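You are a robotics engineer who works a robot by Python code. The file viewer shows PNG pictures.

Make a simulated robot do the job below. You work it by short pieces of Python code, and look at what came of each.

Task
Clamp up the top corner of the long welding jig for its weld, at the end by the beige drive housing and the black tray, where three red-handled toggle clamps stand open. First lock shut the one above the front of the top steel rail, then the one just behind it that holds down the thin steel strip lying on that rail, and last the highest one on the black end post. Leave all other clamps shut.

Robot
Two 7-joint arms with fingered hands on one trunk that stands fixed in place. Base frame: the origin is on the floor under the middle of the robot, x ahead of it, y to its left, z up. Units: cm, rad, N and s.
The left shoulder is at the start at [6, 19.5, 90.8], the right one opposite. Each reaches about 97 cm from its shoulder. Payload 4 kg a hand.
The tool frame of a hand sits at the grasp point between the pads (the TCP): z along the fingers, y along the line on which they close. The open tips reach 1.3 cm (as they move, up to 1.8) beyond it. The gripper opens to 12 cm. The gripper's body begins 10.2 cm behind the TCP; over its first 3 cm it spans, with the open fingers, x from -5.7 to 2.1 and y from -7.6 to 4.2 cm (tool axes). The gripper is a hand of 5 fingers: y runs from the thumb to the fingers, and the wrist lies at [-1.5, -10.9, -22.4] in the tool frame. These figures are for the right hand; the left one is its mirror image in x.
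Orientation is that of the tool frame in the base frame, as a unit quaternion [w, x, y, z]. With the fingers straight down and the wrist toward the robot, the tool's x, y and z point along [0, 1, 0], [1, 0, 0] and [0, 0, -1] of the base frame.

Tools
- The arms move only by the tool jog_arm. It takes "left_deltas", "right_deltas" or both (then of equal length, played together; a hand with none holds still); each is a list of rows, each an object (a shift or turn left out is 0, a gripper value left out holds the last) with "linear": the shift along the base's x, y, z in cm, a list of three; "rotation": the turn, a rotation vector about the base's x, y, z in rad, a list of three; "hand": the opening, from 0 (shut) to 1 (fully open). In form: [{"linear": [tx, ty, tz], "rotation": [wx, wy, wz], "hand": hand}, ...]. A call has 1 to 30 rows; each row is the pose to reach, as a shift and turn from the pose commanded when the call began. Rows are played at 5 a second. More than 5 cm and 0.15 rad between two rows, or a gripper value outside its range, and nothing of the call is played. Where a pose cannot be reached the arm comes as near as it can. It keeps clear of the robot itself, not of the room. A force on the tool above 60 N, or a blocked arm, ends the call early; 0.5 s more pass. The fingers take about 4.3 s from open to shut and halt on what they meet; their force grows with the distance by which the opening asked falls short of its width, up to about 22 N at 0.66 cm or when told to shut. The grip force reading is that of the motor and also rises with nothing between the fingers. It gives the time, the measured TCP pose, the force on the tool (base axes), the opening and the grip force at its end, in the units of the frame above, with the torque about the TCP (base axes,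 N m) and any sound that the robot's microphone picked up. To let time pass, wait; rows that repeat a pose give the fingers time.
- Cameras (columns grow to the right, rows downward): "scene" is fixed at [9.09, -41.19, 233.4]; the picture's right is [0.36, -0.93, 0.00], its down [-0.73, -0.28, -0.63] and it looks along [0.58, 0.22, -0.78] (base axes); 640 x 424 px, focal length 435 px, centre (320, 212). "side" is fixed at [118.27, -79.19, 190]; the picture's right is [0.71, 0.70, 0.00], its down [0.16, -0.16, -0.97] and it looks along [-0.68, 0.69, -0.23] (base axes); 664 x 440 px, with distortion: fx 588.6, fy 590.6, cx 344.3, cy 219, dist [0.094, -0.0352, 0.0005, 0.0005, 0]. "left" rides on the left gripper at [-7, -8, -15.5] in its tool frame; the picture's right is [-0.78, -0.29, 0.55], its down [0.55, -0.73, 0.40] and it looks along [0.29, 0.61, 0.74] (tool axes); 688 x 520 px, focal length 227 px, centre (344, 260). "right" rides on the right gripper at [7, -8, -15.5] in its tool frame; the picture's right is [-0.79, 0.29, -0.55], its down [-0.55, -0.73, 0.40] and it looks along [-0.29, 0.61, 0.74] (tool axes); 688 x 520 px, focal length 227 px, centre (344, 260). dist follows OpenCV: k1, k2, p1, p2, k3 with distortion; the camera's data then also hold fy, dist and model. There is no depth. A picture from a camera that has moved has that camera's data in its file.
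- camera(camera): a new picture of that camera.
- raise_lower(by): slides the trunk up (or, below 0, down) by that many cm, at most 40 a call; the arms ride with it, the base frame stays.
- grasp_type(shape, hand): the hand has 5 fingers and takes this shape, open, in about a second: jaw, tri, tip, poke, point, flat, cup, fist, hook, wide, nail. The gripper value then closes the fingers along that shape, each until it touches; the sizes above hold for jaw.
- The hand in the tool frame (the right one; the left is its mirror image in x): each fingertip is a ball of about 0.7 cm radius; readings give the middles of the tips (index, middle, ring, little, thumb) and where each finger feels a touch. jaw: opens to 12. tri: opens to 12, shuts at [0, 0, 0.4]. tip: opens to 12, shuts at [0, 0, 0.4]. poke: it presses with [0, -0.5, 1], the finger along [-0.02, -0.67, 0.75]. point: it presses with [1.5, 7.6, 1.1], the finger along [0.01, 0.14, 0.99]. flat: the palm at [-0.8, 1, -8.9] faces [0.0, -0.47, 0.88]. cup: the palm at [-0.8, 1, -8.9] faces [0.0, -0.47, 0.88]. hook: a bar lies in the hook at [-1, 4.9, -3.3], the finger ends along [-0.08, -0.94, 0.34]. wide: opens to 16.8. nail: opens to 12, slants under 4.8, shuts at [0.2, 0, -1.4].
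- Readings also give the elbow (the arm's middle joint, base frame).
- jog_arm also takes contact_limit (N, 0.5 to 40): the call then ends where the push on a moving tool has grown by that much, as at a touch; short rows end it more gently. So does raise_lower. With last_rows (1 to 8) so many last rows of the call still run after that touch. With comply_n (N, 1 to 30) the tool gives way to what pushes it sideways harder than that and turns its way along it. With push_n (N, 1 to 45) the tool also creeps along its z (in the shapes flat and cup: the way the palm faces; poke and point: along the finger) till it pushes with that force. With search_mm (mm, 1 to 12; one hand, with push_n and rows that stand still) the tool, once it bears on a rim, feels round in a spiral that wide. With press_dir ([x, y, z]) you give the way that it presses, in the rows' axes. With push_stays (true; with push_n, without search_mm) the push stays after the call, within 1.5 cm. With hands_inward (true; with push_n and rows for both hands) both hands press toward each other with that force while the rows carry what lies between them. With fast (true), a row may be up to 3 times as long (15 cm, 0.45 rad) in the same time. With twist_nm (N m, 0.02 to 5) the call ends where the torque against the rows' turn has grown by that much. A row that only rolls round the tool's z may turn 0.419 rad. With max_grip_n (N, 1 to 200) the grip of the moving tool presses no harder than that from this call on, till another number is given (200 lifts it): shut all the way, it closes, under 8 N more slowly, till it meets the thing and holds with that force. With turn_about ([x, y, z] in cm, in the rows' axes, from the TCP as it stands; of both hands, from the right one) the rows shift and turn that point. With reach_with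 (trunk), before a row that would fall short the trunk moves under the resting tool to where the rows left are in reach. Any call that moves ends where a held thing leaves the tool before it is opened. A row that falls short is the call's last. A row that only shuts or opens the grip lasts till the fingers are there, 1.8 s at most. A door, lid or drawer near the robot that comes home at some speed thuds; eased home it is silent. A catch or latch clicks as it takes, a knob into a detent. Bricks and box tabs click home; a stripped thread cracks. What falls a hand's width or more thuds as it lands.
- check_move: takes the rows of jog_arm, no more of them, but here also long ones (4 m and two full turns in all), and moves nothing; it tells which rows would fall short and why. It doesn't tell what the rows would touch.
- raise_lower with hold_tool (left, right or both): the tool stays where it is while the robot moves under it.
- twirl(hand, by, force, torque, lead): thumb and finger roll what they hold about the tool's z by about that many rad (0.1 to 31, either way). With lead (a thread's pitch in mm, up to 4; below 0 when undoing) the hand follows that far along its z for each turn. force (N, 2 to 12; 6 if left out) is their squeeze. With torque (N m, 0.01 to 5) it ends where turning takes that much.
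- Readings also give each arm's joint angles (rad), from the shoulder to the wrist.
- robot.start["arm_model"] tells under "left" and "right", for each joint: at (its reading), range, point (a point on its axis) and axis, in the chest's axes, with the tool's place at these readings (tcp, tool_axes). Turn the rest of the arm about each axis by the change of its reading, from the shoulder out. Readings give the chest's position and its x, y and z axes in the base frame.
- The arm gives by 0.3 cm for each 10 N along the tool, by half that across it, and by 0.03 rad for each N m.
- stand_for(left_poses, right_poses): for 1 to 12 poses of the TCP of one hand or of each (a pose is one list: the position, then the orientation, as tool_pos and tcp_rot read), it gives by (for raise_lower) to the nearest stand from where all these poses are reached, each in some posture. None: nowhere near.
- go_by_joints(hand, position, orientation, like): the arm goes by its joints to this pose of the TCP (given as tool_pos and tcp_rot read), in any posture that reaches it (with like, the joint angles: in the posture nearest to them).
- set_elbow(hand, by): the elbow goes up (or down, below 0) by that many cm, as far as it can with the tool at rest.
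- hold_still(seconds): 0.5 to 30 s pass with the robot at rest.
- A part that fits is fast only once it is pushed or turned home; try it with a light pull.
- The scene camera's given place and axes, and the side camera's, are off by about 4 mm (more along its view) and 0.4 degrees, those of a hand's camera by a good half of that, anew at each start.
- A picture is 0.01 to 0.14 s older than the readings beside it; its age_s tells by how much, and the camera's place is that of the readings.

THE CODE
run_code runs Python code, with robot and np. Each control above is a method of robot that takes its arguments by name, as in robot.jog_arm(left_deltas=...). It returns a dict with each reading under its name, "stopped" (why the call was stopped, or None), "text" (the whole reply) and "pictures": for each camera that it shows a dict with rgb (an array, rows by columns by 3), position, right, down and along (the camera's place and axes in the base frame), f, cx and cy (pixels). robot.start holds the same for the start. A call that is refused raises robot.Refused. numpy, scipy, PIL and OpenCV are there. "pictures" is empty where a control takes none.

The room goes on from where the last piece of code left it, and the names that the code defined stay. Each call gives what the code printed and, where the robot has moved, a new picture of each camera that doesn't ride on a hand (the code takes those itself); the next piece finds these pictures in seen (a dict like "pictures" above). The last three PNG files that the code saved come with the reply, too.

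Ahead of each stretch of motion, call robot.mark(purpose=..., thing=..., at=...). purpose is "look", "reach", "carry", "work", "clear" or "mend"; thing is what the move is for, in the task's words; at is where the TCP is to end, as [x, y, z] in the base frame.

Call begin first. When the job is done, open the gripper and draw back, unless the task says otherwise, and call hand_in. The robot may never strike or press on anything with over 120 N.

Request:
begin()

```text
The code runs in /workdir/runs/start0.
clock: 0.0
left_tool_pos: [57.8, 19.45, 126.35]
left_tcp_rot: [-0.001, 0.708, 0.707, -0.001]
left_ft_force: [-0.5, -0.1, 0.1]
left_torque: [-0.01, -0.01, -0.01]
left_opening: 11.98
left_finger_force: 0.0
left_shape: jaw
left_fingertips: [[-0.62, 6.73, 0.52], [1.13, 6.61, 0.54], [2.79, 6.77, 0.03], [4.29, 6.88, -1.8], [-0.05, -6.77, 0.24]]
left_joint angles: [-0.412, 0.407, 0.288, 0.649, -0.74, 1.658, 0.3]
left_elbow: [21.4, 22.77, 122.43]
right_tool_pos: [57.8, -19.48, 123.68]
right_tcp_rot: [0.0, 0.707, 0.707, -0.001]
right_ft_force: [0.5, -0.4, -0.1]
right_torque: [-0.01, 0.03, -0.01]
right_opening: 11.99
right_finger_force: 0.0
right_shape: jaw
right_fingertips: [[0.59, 6.79, 0.55], [-1.16, 6.7, 0.44], [-2.87, 6.78, -0.01], [-4.28, 6.88, -1.81], [0.05, -6.75, 0.21]]
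right_joint angles: [-0.424, 0.288, 0.162, 0.911, -0.637, 1.506, 0.349]
right_elbow: [18.18, -24.88, 123.68]
trunk travel left (down, up): [-33.0, 26.0]
chest position: [0.19, 0.13, 90.68]
chest axes: [[1.0, 0.0, -0.0017], [0.0, 1.0, 0.0], [0.0017, 0.0, 1.0]]
at 0 s; pictures: scene, side
```

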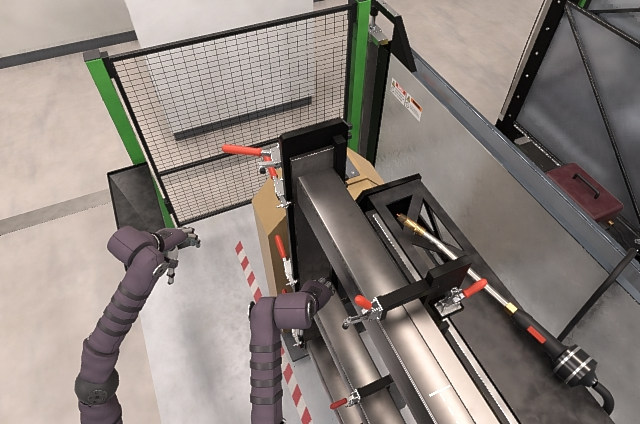

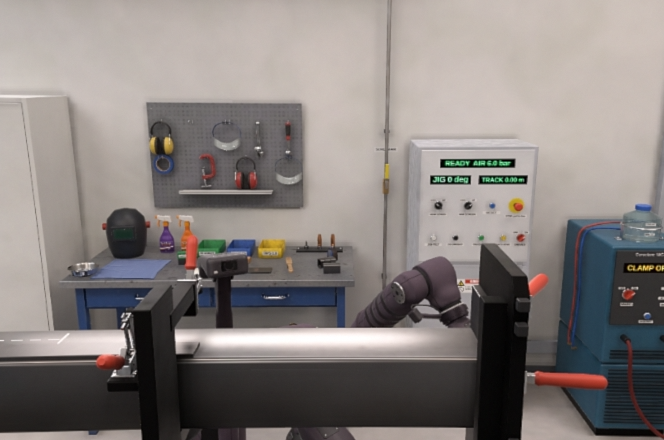

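```python
from PIL import Image
import cv2
print(robot.start.keys())
print(robot.start['arm_model'])
P={}
for c in ['scene','side','left','right']:
    r=robot.camera(camera=c)
    P[c]=r['pictures'][c]
    print(c,{k:v for k,v in P[c].items() if k!='rgb'})
def save(p,name,box=None,s=3):
    im=Image.fromarray(np.asarray(p['rgb']).astype('uint8'))
    if box: im=im.crop(box)
    im=im.resize((int(im.width*s),int(im.height*s)),Image.LANCZOS)
    im.save(name)
save(P['scene'],'a.png',(200,100,520,424),4)
save(P['left'],'b.png',None,2)
save(P['right'],'c.png',None,2)
```

```text
dict_keys(['stopped', 'text', 'clock', 'left_tool_pos', 'left_tcp_rot', 'left_ft_force', 'left_torque', 'left_opening', 'left_finger_force', 'left_shape', 'left_fingertips', 'left_joint angles', 'left_elbow', 'right_tool_pos', 'right_tcp_rot', 'right_ft_force', 'right_torque', 'right_opening', 'right_finger_force', 'right_shape', 'right_fingertips', 'right_joint angles', 'right_elbow', 'trunk travel left (down, up)', 'chest position', 'chest axes', 'pictures', 'arm_model'])
{'left': {'at': [-0.41172, 0.40631, 0.28833, 0.64926, -0.7395, 1.65736, 0.29967], 'range': [[-2.25147, 2.25147], [-1.46608, 2.05949], [-2.56563, 2.56563], [0.03491, 2.56563], [-2.86234, 2.86234], [-2.00713, 2.00713], [-3.00197, 3.00197]], 'point': [[5.87, 13.77, -15.57], [5.84, 19.47, 0.04], [9.65, 21.23, 9.74], [21.16, 22.67, 31.83], [27.9, 21.84, 41.63], [46.42, 20.97, 58.27], [50.65, 20.97, 52.69]], 'axis': [[-0.0016, 0.3429, 0.9394], [0.4007, 0.8609, -0.3136], [-0.3607, -0.1664, -0.9177], [0.6236, 0.6887, -0.37], [-0.7066, 0.2941, -0.6436], [0.2354, 0.9554, 0.1782], [-0.6037, 0.0001, 0.7972]], 'slides': [False, False, False, False, False, False, False], 'tcp': [57.34, 19.46, 35.93], 'tool_axes': [[0.0, 1.0, -0.0001], [1.0, 0.0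, 0.0024], [0.0024, -0.0001, -1.0]]}, 'right': {'at': [-0.42481, 0.2885, 0.16301, 0.91124, -0.6367, 1.50674, 0.34907], 'range': [[-2.25147, 2.25147], [-1.46608, 2.05949], [-2.56563, 2.56563], [0.03491, 2.56563], [-2.86234, 2.86234], [-2.00713, 2.00713], [-3.00197, 3.00197]], 'point': [[5.87, -13.76, -15.57], [5.84, -19.46, 0.04], [8.56, -21.77, 9.99], [17.91, -24.9, 32.91], [25.74, -23.07, 41.72], [46.42, -20.96, 55.45], [50.64, -20.96, 49.87]], 'axis': [[0.0016, 0.3429, -0.9394], [-0.4127, 0.8559, 0.3117], [0.2575, -0.2186, 0.9412], [-0.549, 0.7685, 0.3287], [0.7862, 0.3412, 0.5152], [-0.2726, 0.9397, -0.2064], [0.6038, 0.0001, -0.7972]], 'slides': [False, False, False, False, False, False, False], 'tcp': [57.33, -19.46, 33.11], 'tool_axes': [[0.0, 1.0, 0.0001], [1.0, 0.0, 0.0024], [0.0024, 0.0001, -1.0]]}}
scene {'position': array([  9.09, -41.19, 233.4 ]), 'right': array([ 0.3571, -0.9341,  0.    ]), 'down': array([-0.7288, -0.2787, -0.6254]), 'along': array([ 0.5842,  0.2233, -0.7803]), 'f': 434.9, 'cx': 320.0, 'cy': 212.0, 'age_s': 0.07}
side {'position': array([118.27, -79.19, 190.  ]), 'right': array([0.7118, 0.7024, 0.    ]), 'down': array([ 0.1597, -0.1619, -0.9738]), 'along': array([-0.684 ,  0.6931, -0.2274]), 'f': 588.6, 'cx': 344.3, 'cy': 219.0, 'fy': 590.6, 'dist': array([ 0.094 , -0.0352,  0.0005,  0.0005,  0.    ]), 'model': 'radial', 'age_s': 0.062}
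left {'position': array([ 49.78,  12.46, 141.87]), 'right': array([-0.2918, -0.7843, -0.5475]), 'down': array([-0.7348,  0.5503, -0.3966]), 'along': array([ 0.6124,  0.2866, -0.7368]), 'f': 226.6, 'cx': 344.0, 'cy': 260.0, 'age_s': 0.097}
right {'position': array([ 49.83, -12.4 , 139.16]), 'right': array([ 0.2923, -0.7844,  0.5472]), 'down': array([-0.7355, -0.5501, -0.3956]), 'along': array([ 0.6113, -0.2868, -0.7376]), 'f': 226.6, 'cx': 344.0, 'cy': 260.0, 'age_s': 0.069}
at 0 s; pictures: a.png, b.png, c.png
```

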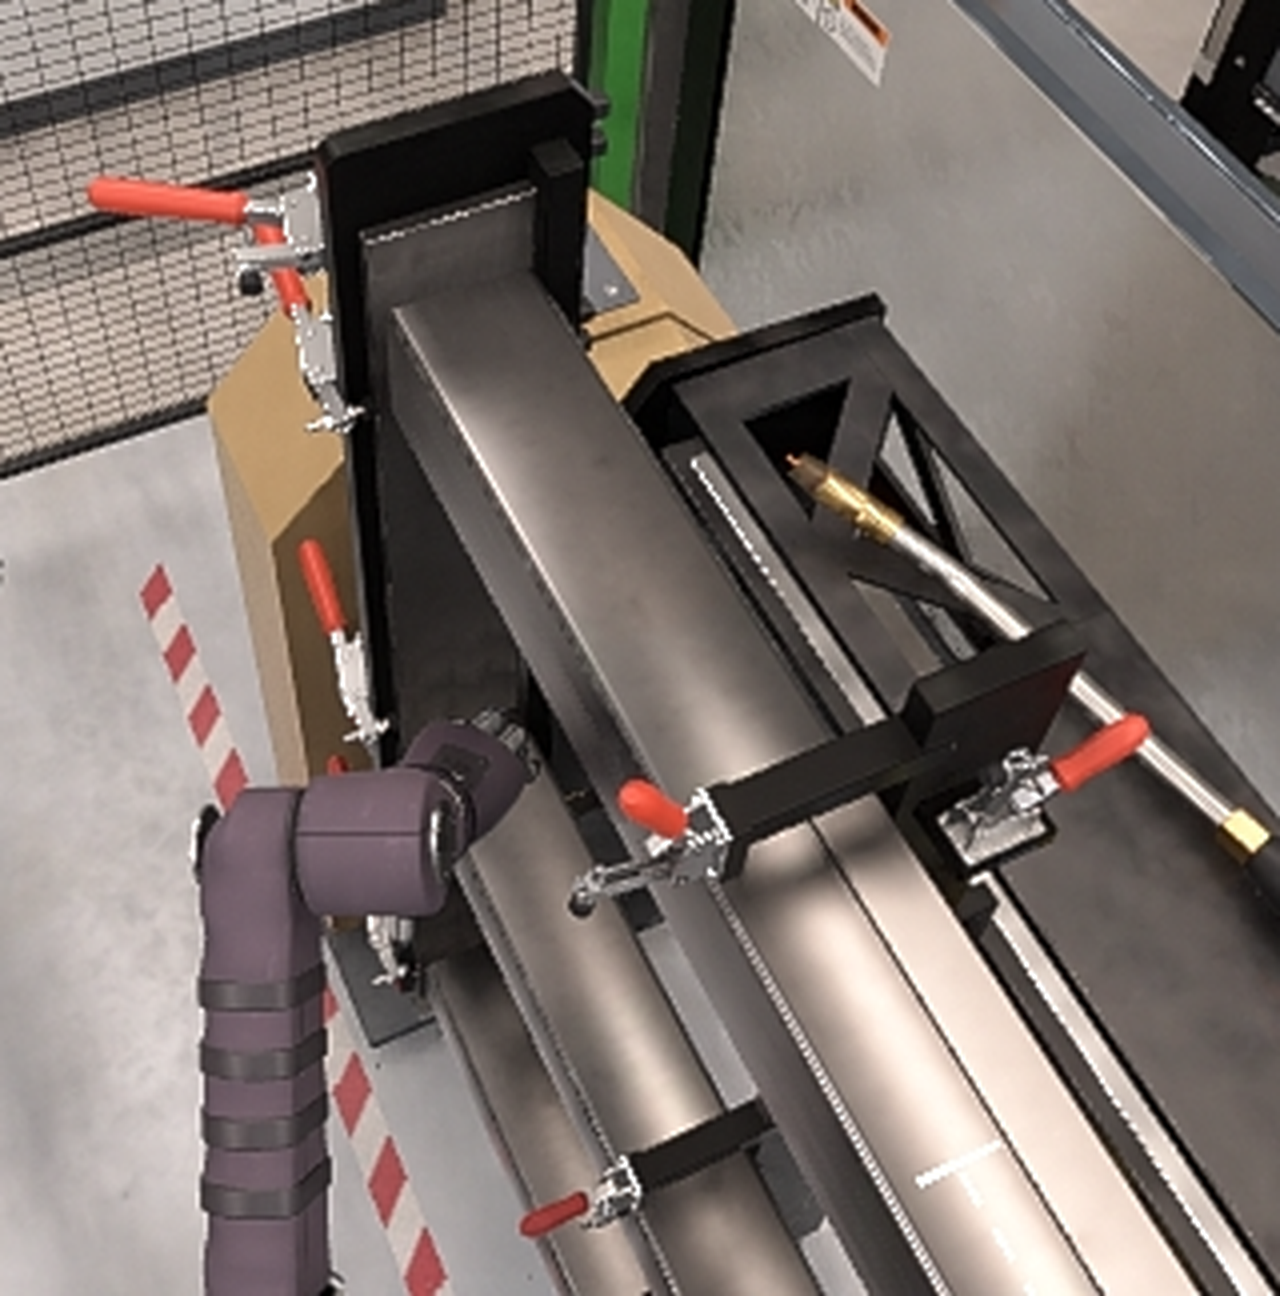

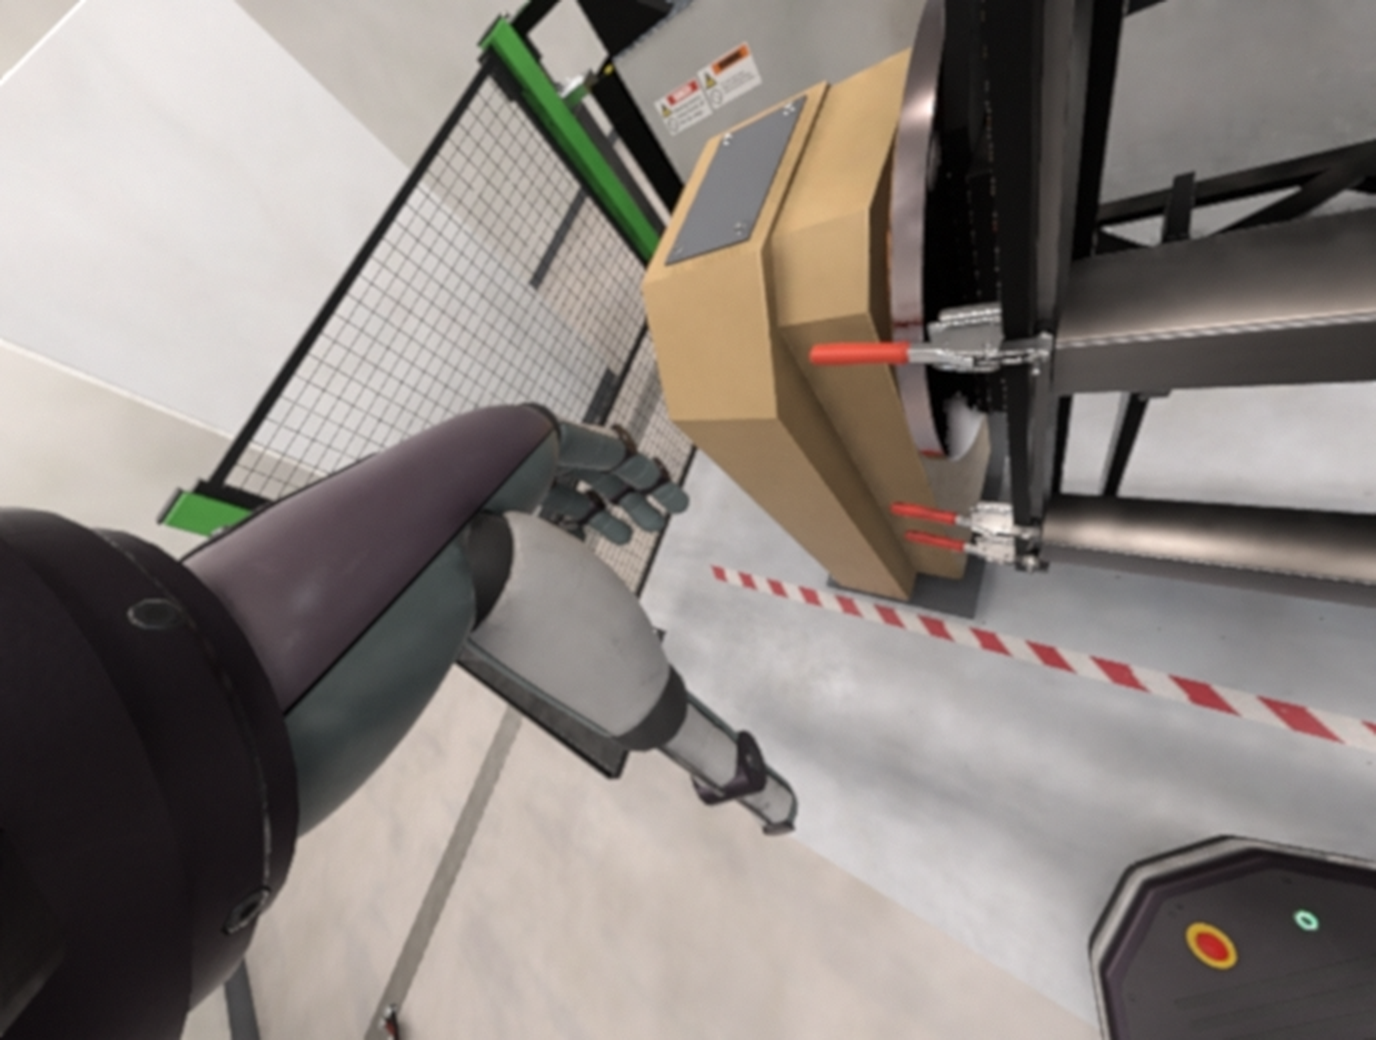

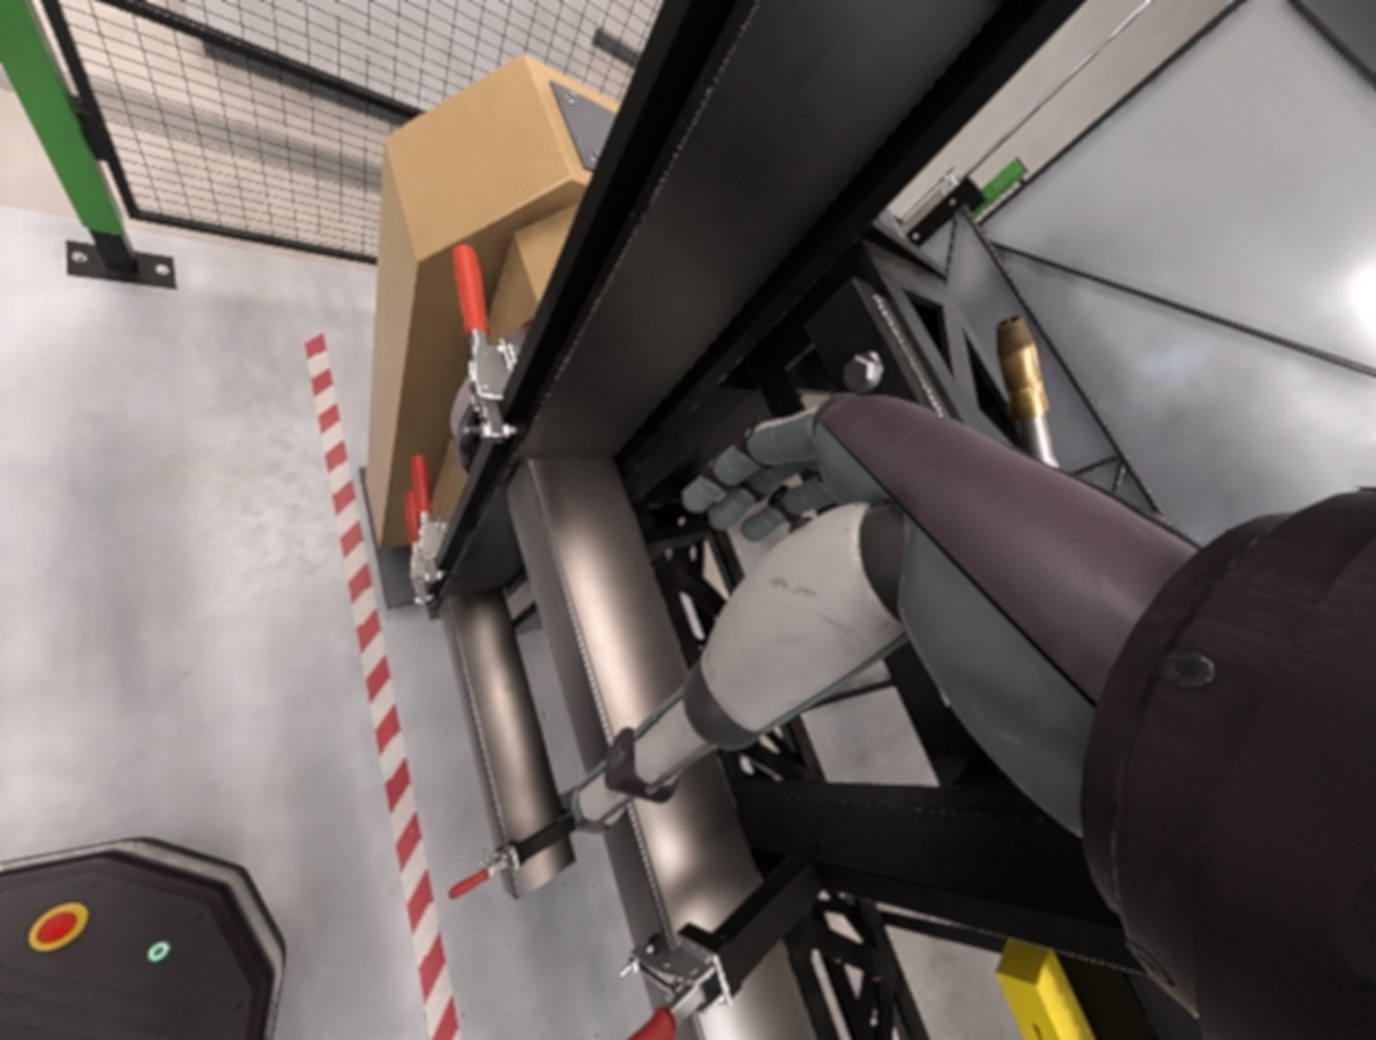

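```python
from PIL import ImageDraw
def crop(p,box,s,grid=10,avg=None):
    a=np.asarray(p['rgb']) if avg is None else avg
    im=Image.fromarray(np.clip(a,0,255).astype('uint8')).crop(box)
    im=im.resize((int(im.width*s),int(im.height*s)),Image.BICUBIC)
    d=ImageDraw.Draw(im)
    if grid:
        for x in range((box[0]//grid+1)*grid,box[2],grid):
            X=(x-box[0]+0.5)*s
            d.line([(X,0),(X,8)],fill=(0,255,0)); d.text((X-8,10),str(x),fill=(0,255,0))
        for y in range((box[1]//grid+1)*grid,box[3],grid):
            Y=(y-box[1]+0.5)*s
            d.line([(0,Y),(8,Y)],fill=(0,255,0)); d.text((10,Y-5),str(y),fill=(0,255,0))
    return im
def avgpic(c,n=8):
    ps=[robot.camera(camera=c)['pictures'][c] for i in range(n)]
    p=dict(ps[0]); p['rgb']=np.mean([np.asarray(q['rgb']).astype(float) for q in ps],0)
    return p
S0=avgpic('scene'); D0=avgpic('side')
def gam(p,g=0.7):
    q=dict(p); q['rgb']=255*(np.asarray(p['rgb'])/255.)**g; return q
crop(gam(S0),(330,245,500,345),8).save('a.png')
crop(gam(D0),(80,220,260,420),6).save('b.png')
crop(gam(D0),(450,230,630,430),6).save('c.png')
```

```text
at 0 s; pictures: a.png, b.png, c.png
```

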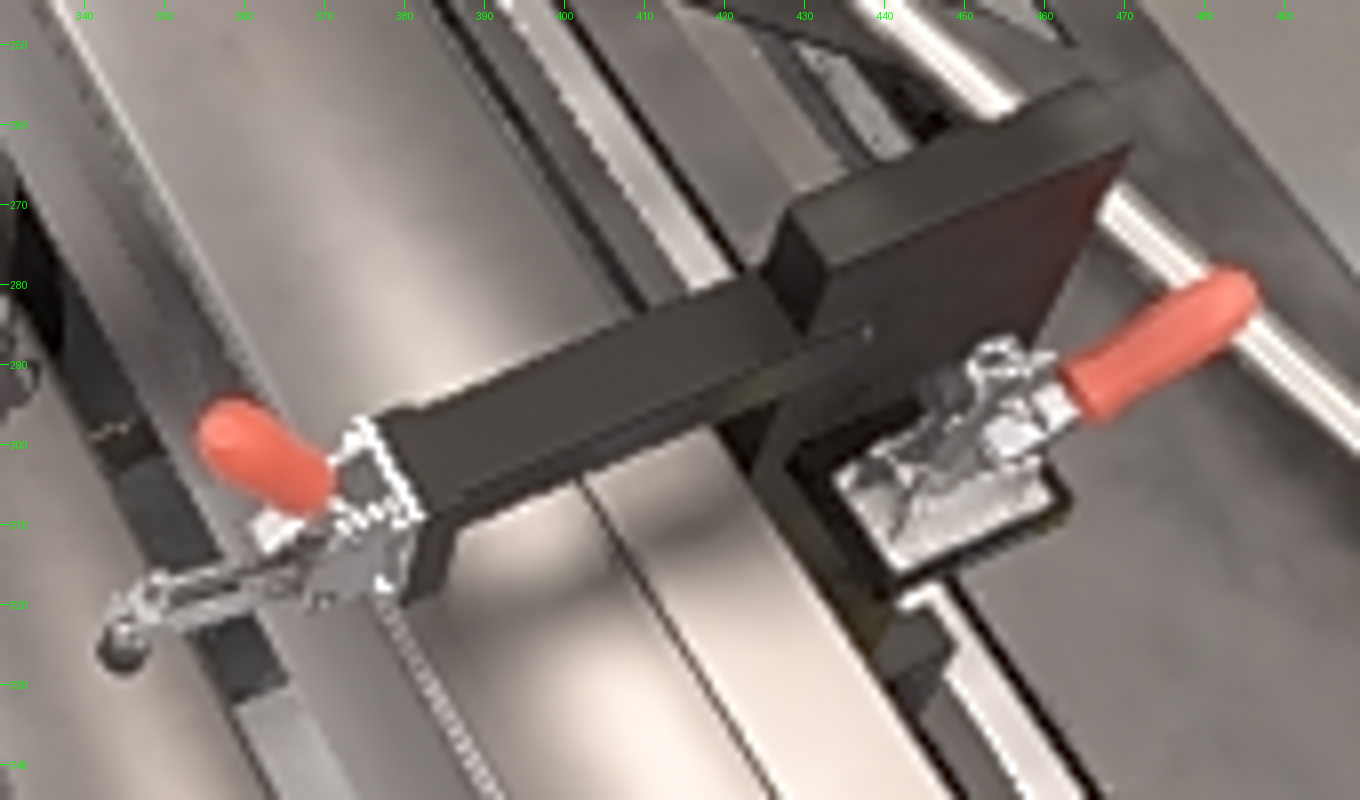

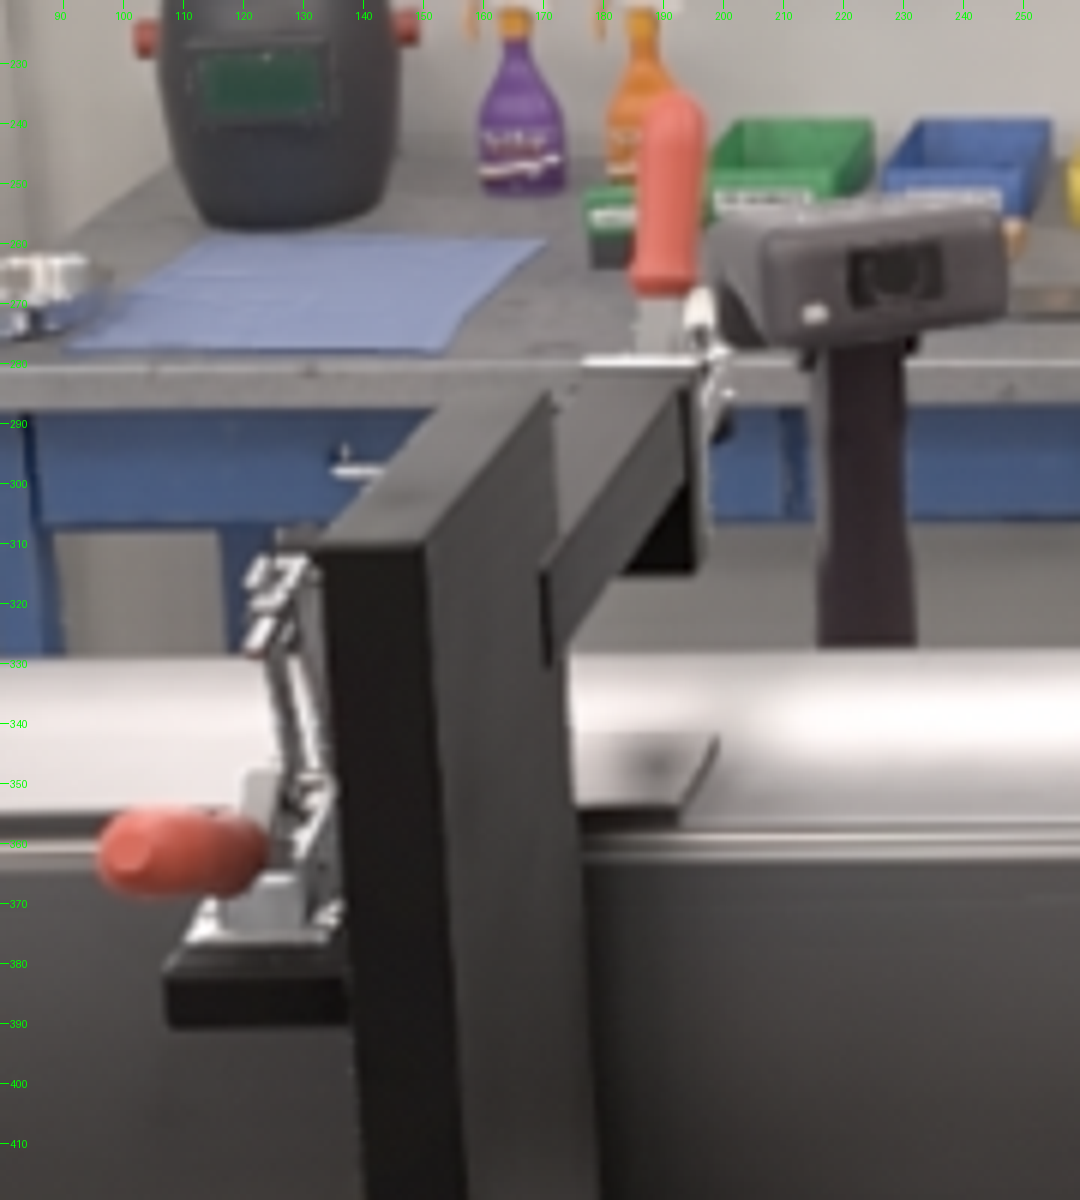

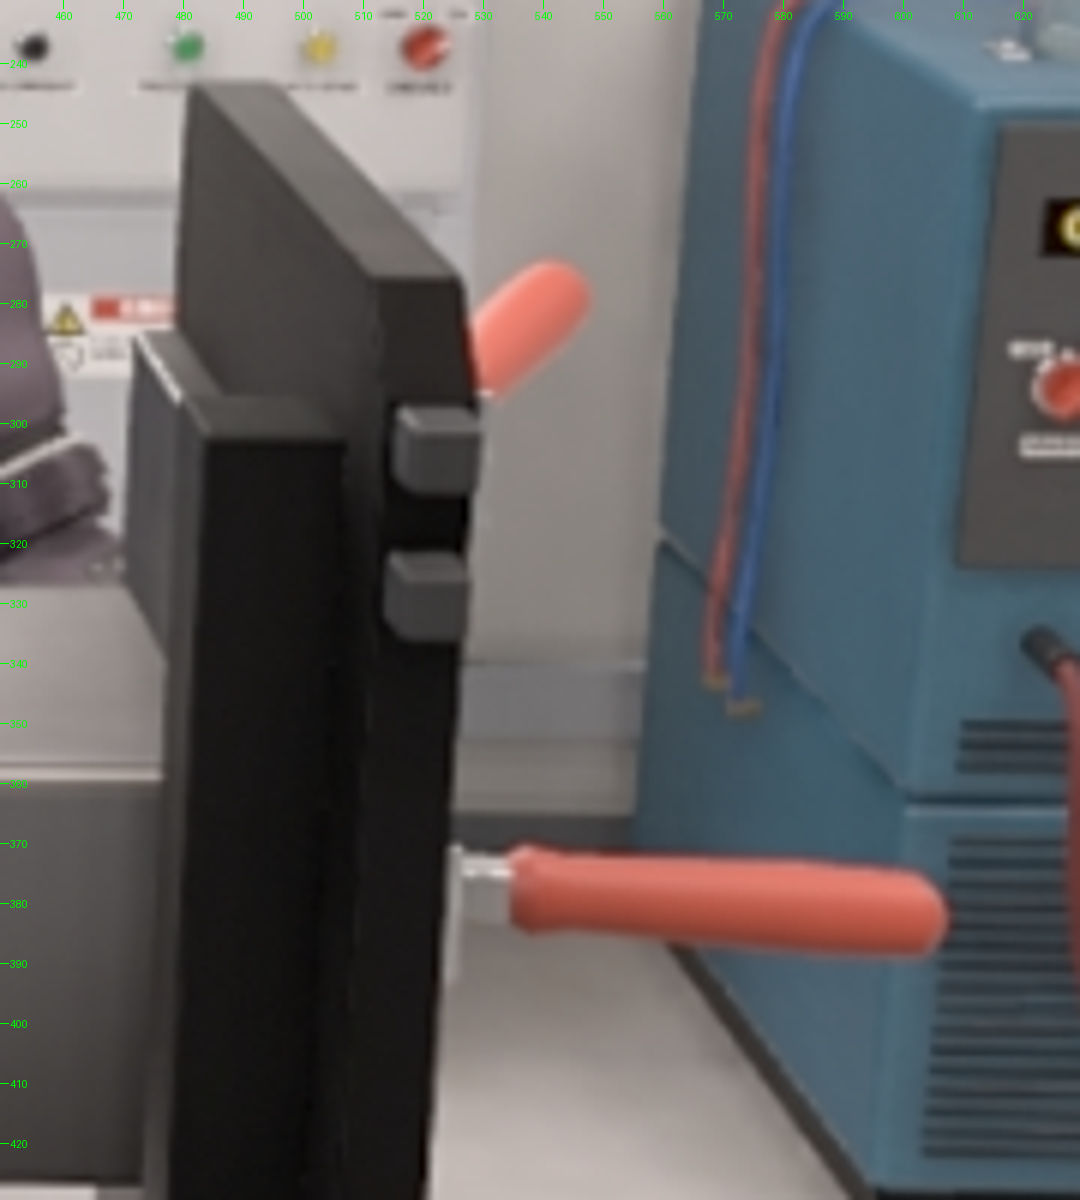

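```python
crop(gam(S0),(210,110,360,220),9).save('a.png')
crop(gam(S0),(260,225,410,424),6).save('b.png')
L0=avgpic('left'); R0=avgpic('right')
a=crop(gam(L0),(395,140,545,210),8); b=crop(gam(R0),(210,110,290,230),6); c=crop(gam(R0),(290,430,410,520),6)
im=Image.new('RGB',(1200,1280)); im.paste(a,(0,0)); im.paste(b,(0,560)); im.paste(c,(480,560)); im.save('c.png')
```

```text
at 0 s; pictures: a.png, b.png, c.png
```

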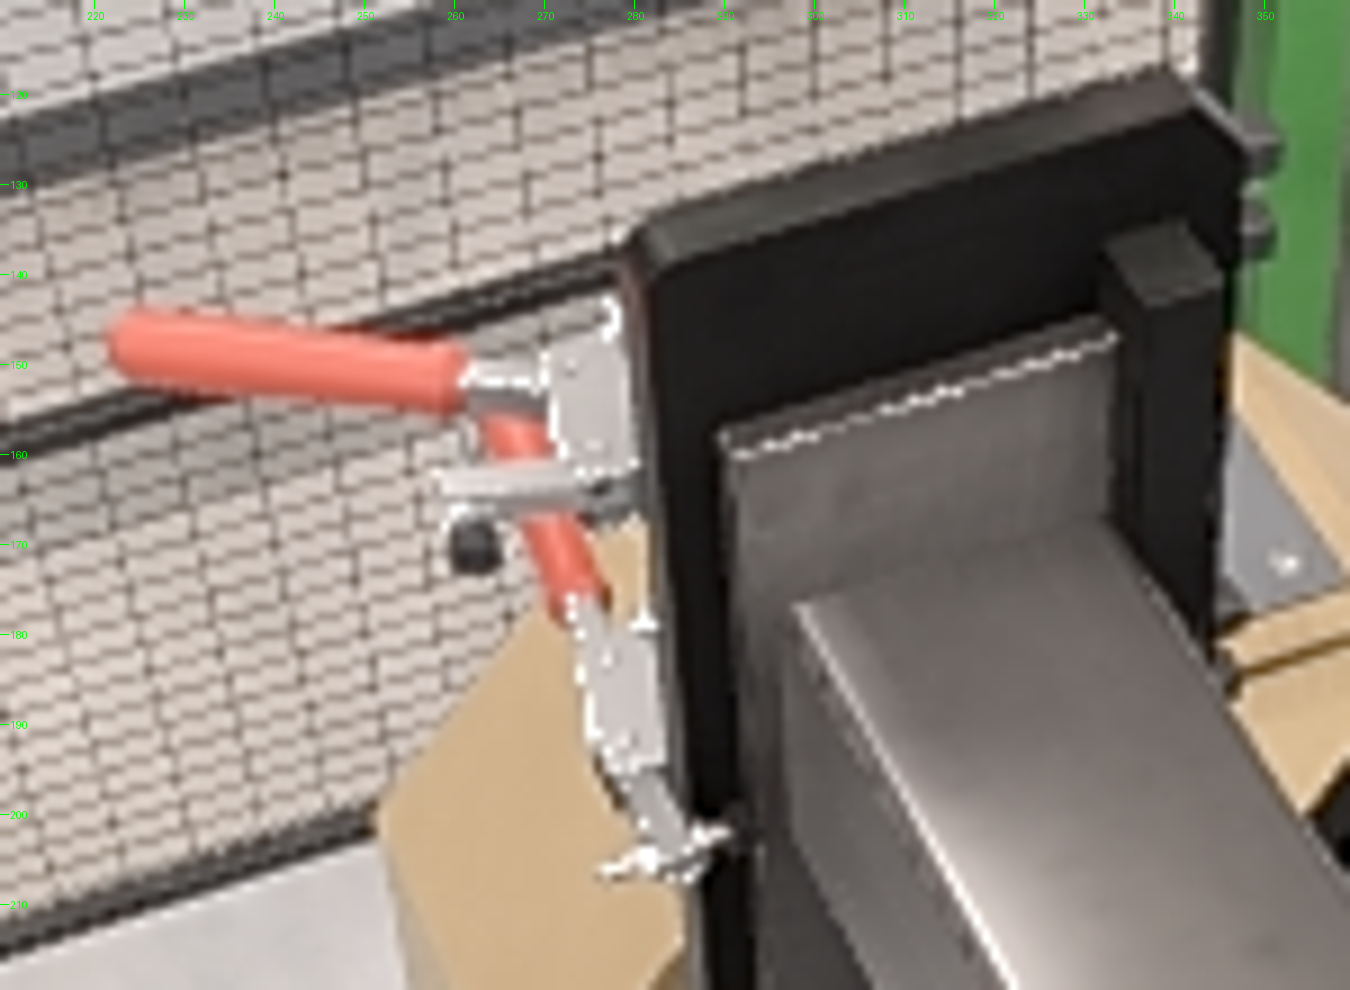

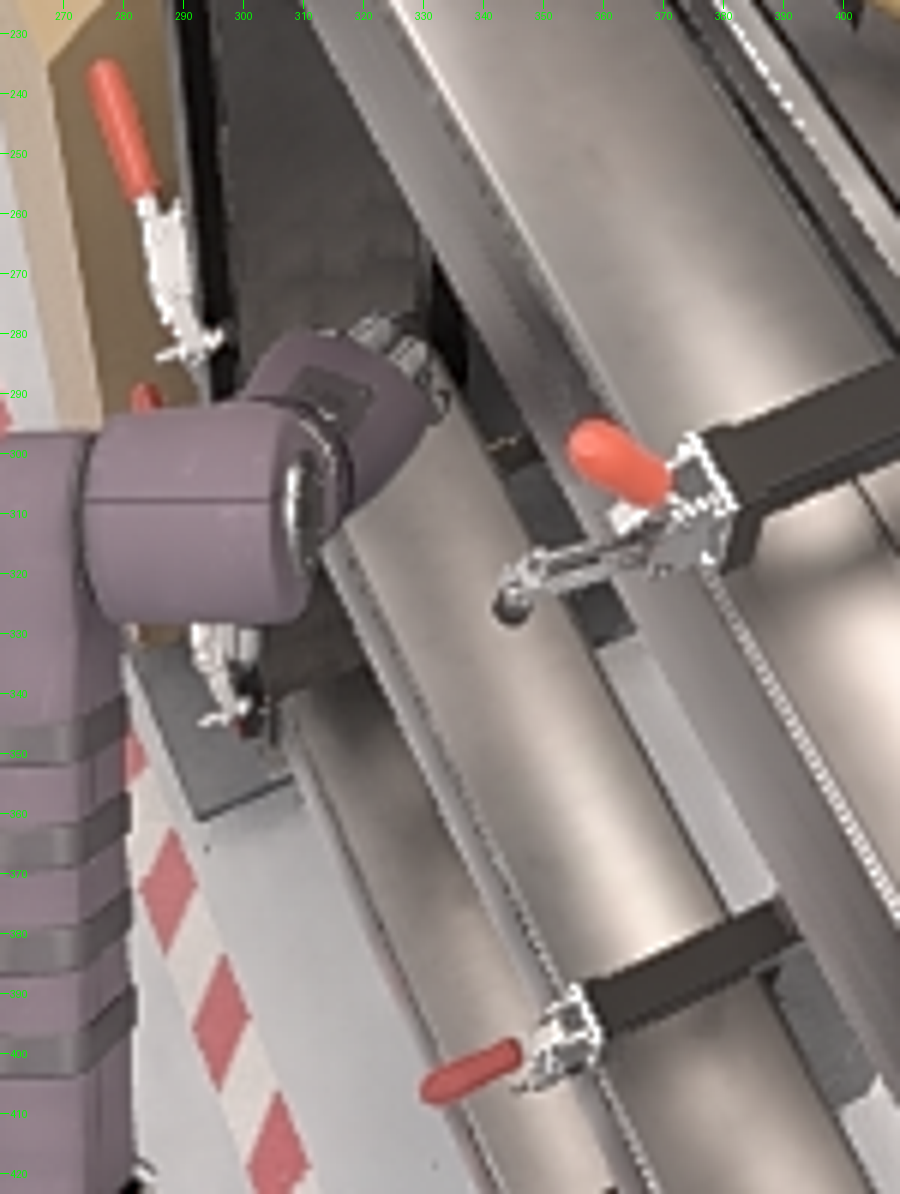

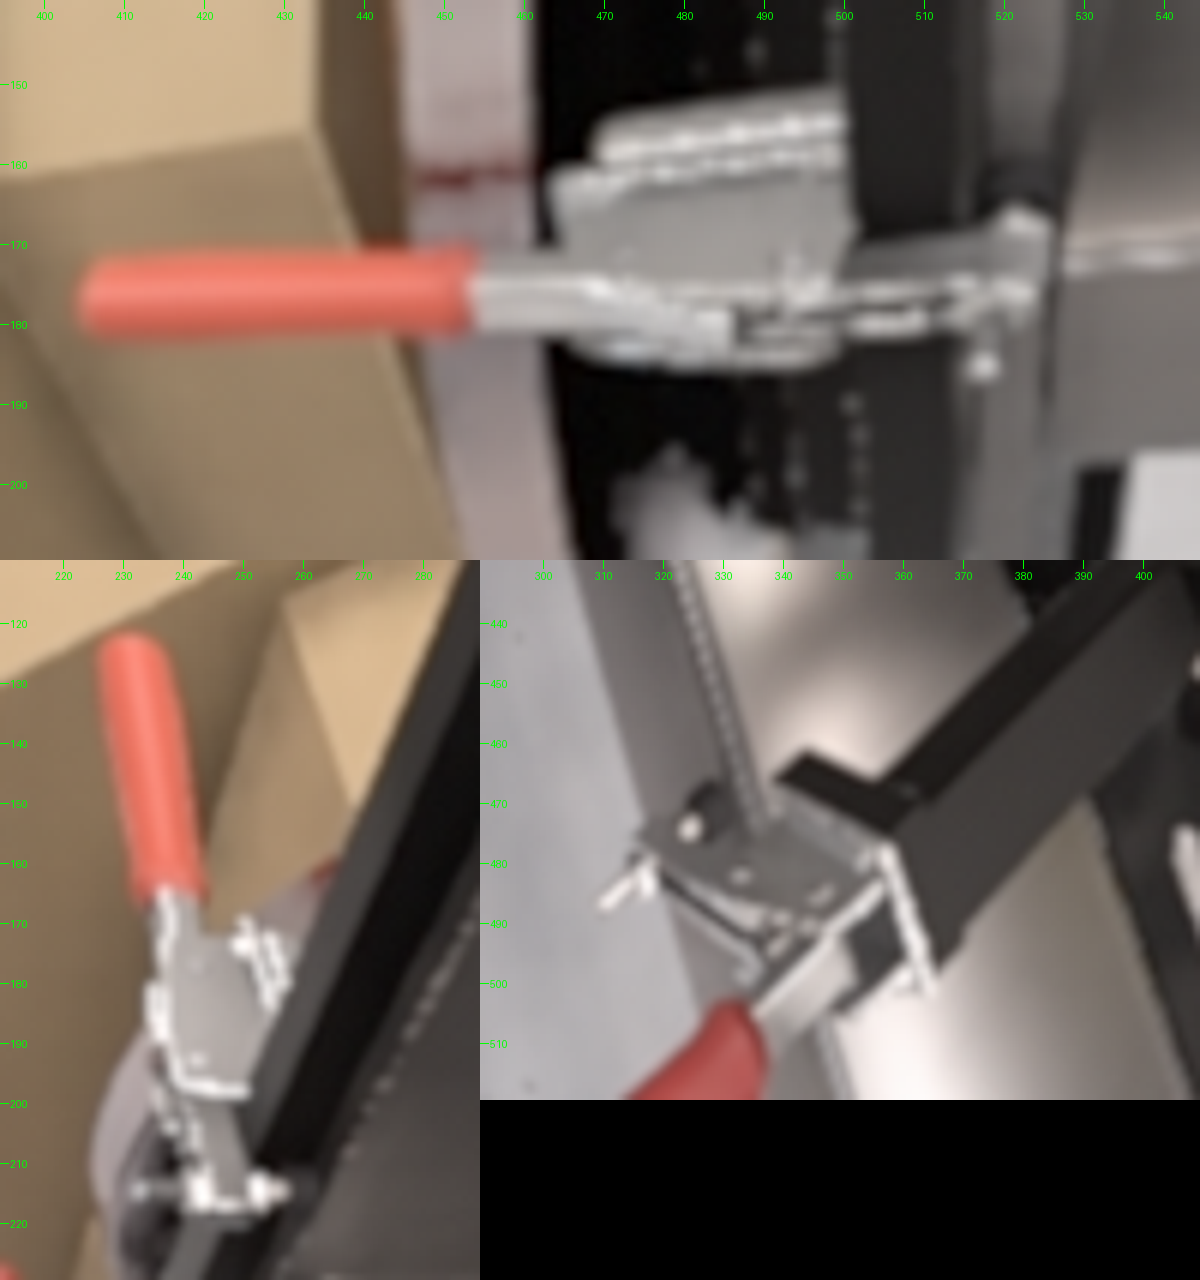

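```python
np.set_printoptions(precision=2,suppress=True)
def ray(p,u,v):
    if 'dist' in p:
        K=np.array([[p['f'],0,p['cx']],[0,p['fy'],p['cy']],[0,0,1]])
        x,y=cv2.undistortPoints(np.array([[[u,v]]],float),K,np.array(p['dist']))[0,0]
    else:
        x=(u-p['cx'])/p['f']; y=(v-p['cy'])/p['f']
    d=np.array(p['along'])+x*np.array(p['right'])+y*np.array(p['down'])
    return np.array(p['position'],float),d/np.linalg.norm(d)
def proj(p,X):
    d=np.atleast_2d(X)-np.array(p['position'])
    z=d@np.array(p['along']); x=d@np.array(p['right'])/z; y=d@np.array(p['down'])/z
    if 'dist' in p:
        k1,k2,p1,p2,k3=p['dist']; r2=x*x+y*y; f=1+k1*r2+k2*r2**2+k3*r2**3
        x,y=x*f+2*p1*x*y+p2*(r2+2*x*x), y*f+p1*(r2+2*y*y)+2*p2*x*y
    return np.stack([p['cx']+p['f']*x,p['cy']+p.get('fy',p['f'])*y],-1).squeeze()
def tri(*obs):
    A=np.zeros((3,3)); b=np.zeros(3); rs=[]
    for p,u,v in obs:
        o,d=ray(p,u,v); M=np.eye(3)-np.outer(d,d); A+=M; b+=M@o; rs.append((o,M))
    X=np.linalg.solve(A,b)
    return X,[round(float(np.linalg.norm(M@(X-o))),2) for o,M in rs]
def onplane(p,u,v,n,c):
    o,d=ray(p,u,v); t=(c-o@n)/(d@n); return o+t*d
pts={
'h1tip':((S0,358,298.5),(D0,191.3,239.5)),
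'h1base':((S0,367,305),(D0,189.8,267)),
'h2tip':((S0,483,281.5),(D0,102.5,361.3)),
'h2base':((S0,464.5,293.5),(D0,117,361.5)),
'h3tip':((S0,225.5,147.2),(D0,541.5,279)),
'post_back_near':((S0,471,262),(D0,132.5,310.5)),
'post_back_far':((S0,465,254),(D0,150,310)),
'post_front_far':((S0,428,270),(D0,171,284.5)),
'endtop_back':((S0,341.5,121.5),(D0,511.5,275.5)),
'endtop_front':((S0,284.5,138),(D0,481,243.5)),
'railfront_end':((S0,298,177),(D0,470,327)),
'plate_front':((S0,290.5,160.5),(D0,471.5,285)),
'stop_back':((S0,345,140.5),(D0,483.5,302.5)),
}
T={}
for k,o in pts.items():
    T[k],e=tri(*o); print(k,T[k],e)
print(tri((S0,276.7,237),(L0,408,176.8),(R0,231,126)))
print(tri((S0,283.8,257),(L0,453,175.7),(R0,237.6,165)))
```

```text
h1tip [ 43.34 -35.04 167.36] [0.17, 0.17]
h1base [ 44.66 -36.45 163.72] [0.05, 0.05]
h2tip [ 58.69 -55.4  160.78] [0.08, 0.08]
h2base [ 56.08 -52.8  158.89] [0.05, 0.05]
h3tip [ 76.11   9.76 158.34] [0.16, 0.16]
post_back_near [ 58.82 -51.84 165.49] [0.06, 0.06]
post_back_far [ 60.16 -50.52 165.53] [0.05, 0.05]
post_front_far [ 54.32 -44.79 165.54] [0.0, 0.0]
endtop_back [ 85.31 -17.44 167.53] [0.09, 0.09]
endtop_front [ 75.12  -7.51 167.6 ] [0.23, 0.23]
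railfront_end [ 75.48 -10.09 155.73] [0.09, 0.09]
plate_front [ 74.66  -8.81 161.55] [0.16, 0.16]
stop_back [ 82.98 -19.31 164.09] [0.2, 0.2]
(array([ 88.23,   5.83, 105.99]), [0.14, 0.04, 0.1])
(array([ 81.32,   0.  , 105.85]), [0.13, 0.05, 0.15])
at 0 s; pictures: none, as the robot has not moved
```

```python
Z=np.array([0,0,1.])
# rail direction from front edge
a=onplane(S0,298,177,Z,155.7); b=onplane(S0,391,343,Z,155.7); print(a,b,np.degrees(np.arctan2(*(a-b)[[1,0]])))
a=onplane(S0,402,304.5,Z,156); b=onplane(S0,475,423,Z,156); print(a,b,np.degrees(np.arctan2(*(a-b)[[1,0]])))
a=onplane(D0,470,327,Z,155.7); b=onplane(D0,85,329,Z,155.7); print(a,b,np.degrees(np.arctan2(*(a-b)[[1,0]])))
crop(gam(S0),(280,150,520,424),5).save('a.png')
save(gam(D0),'b.png',None,2)
save(gam(S0),'c.png',None,2)
```

```text
[ 75.59 -10.   155.7 ] [ 43.02 -42.24 155.7 ] 44.70253193570347
[ 51.17 -42.22 156.  ] [ 34.65 -58.68 156.  ] 44.89995805544119
[ 75.48 -10.22 155.7 ] [ 36.8  -48.75 155.7 ] 44.89329855054214
at 0 s; pictures: a.png, b.png, c.png
```

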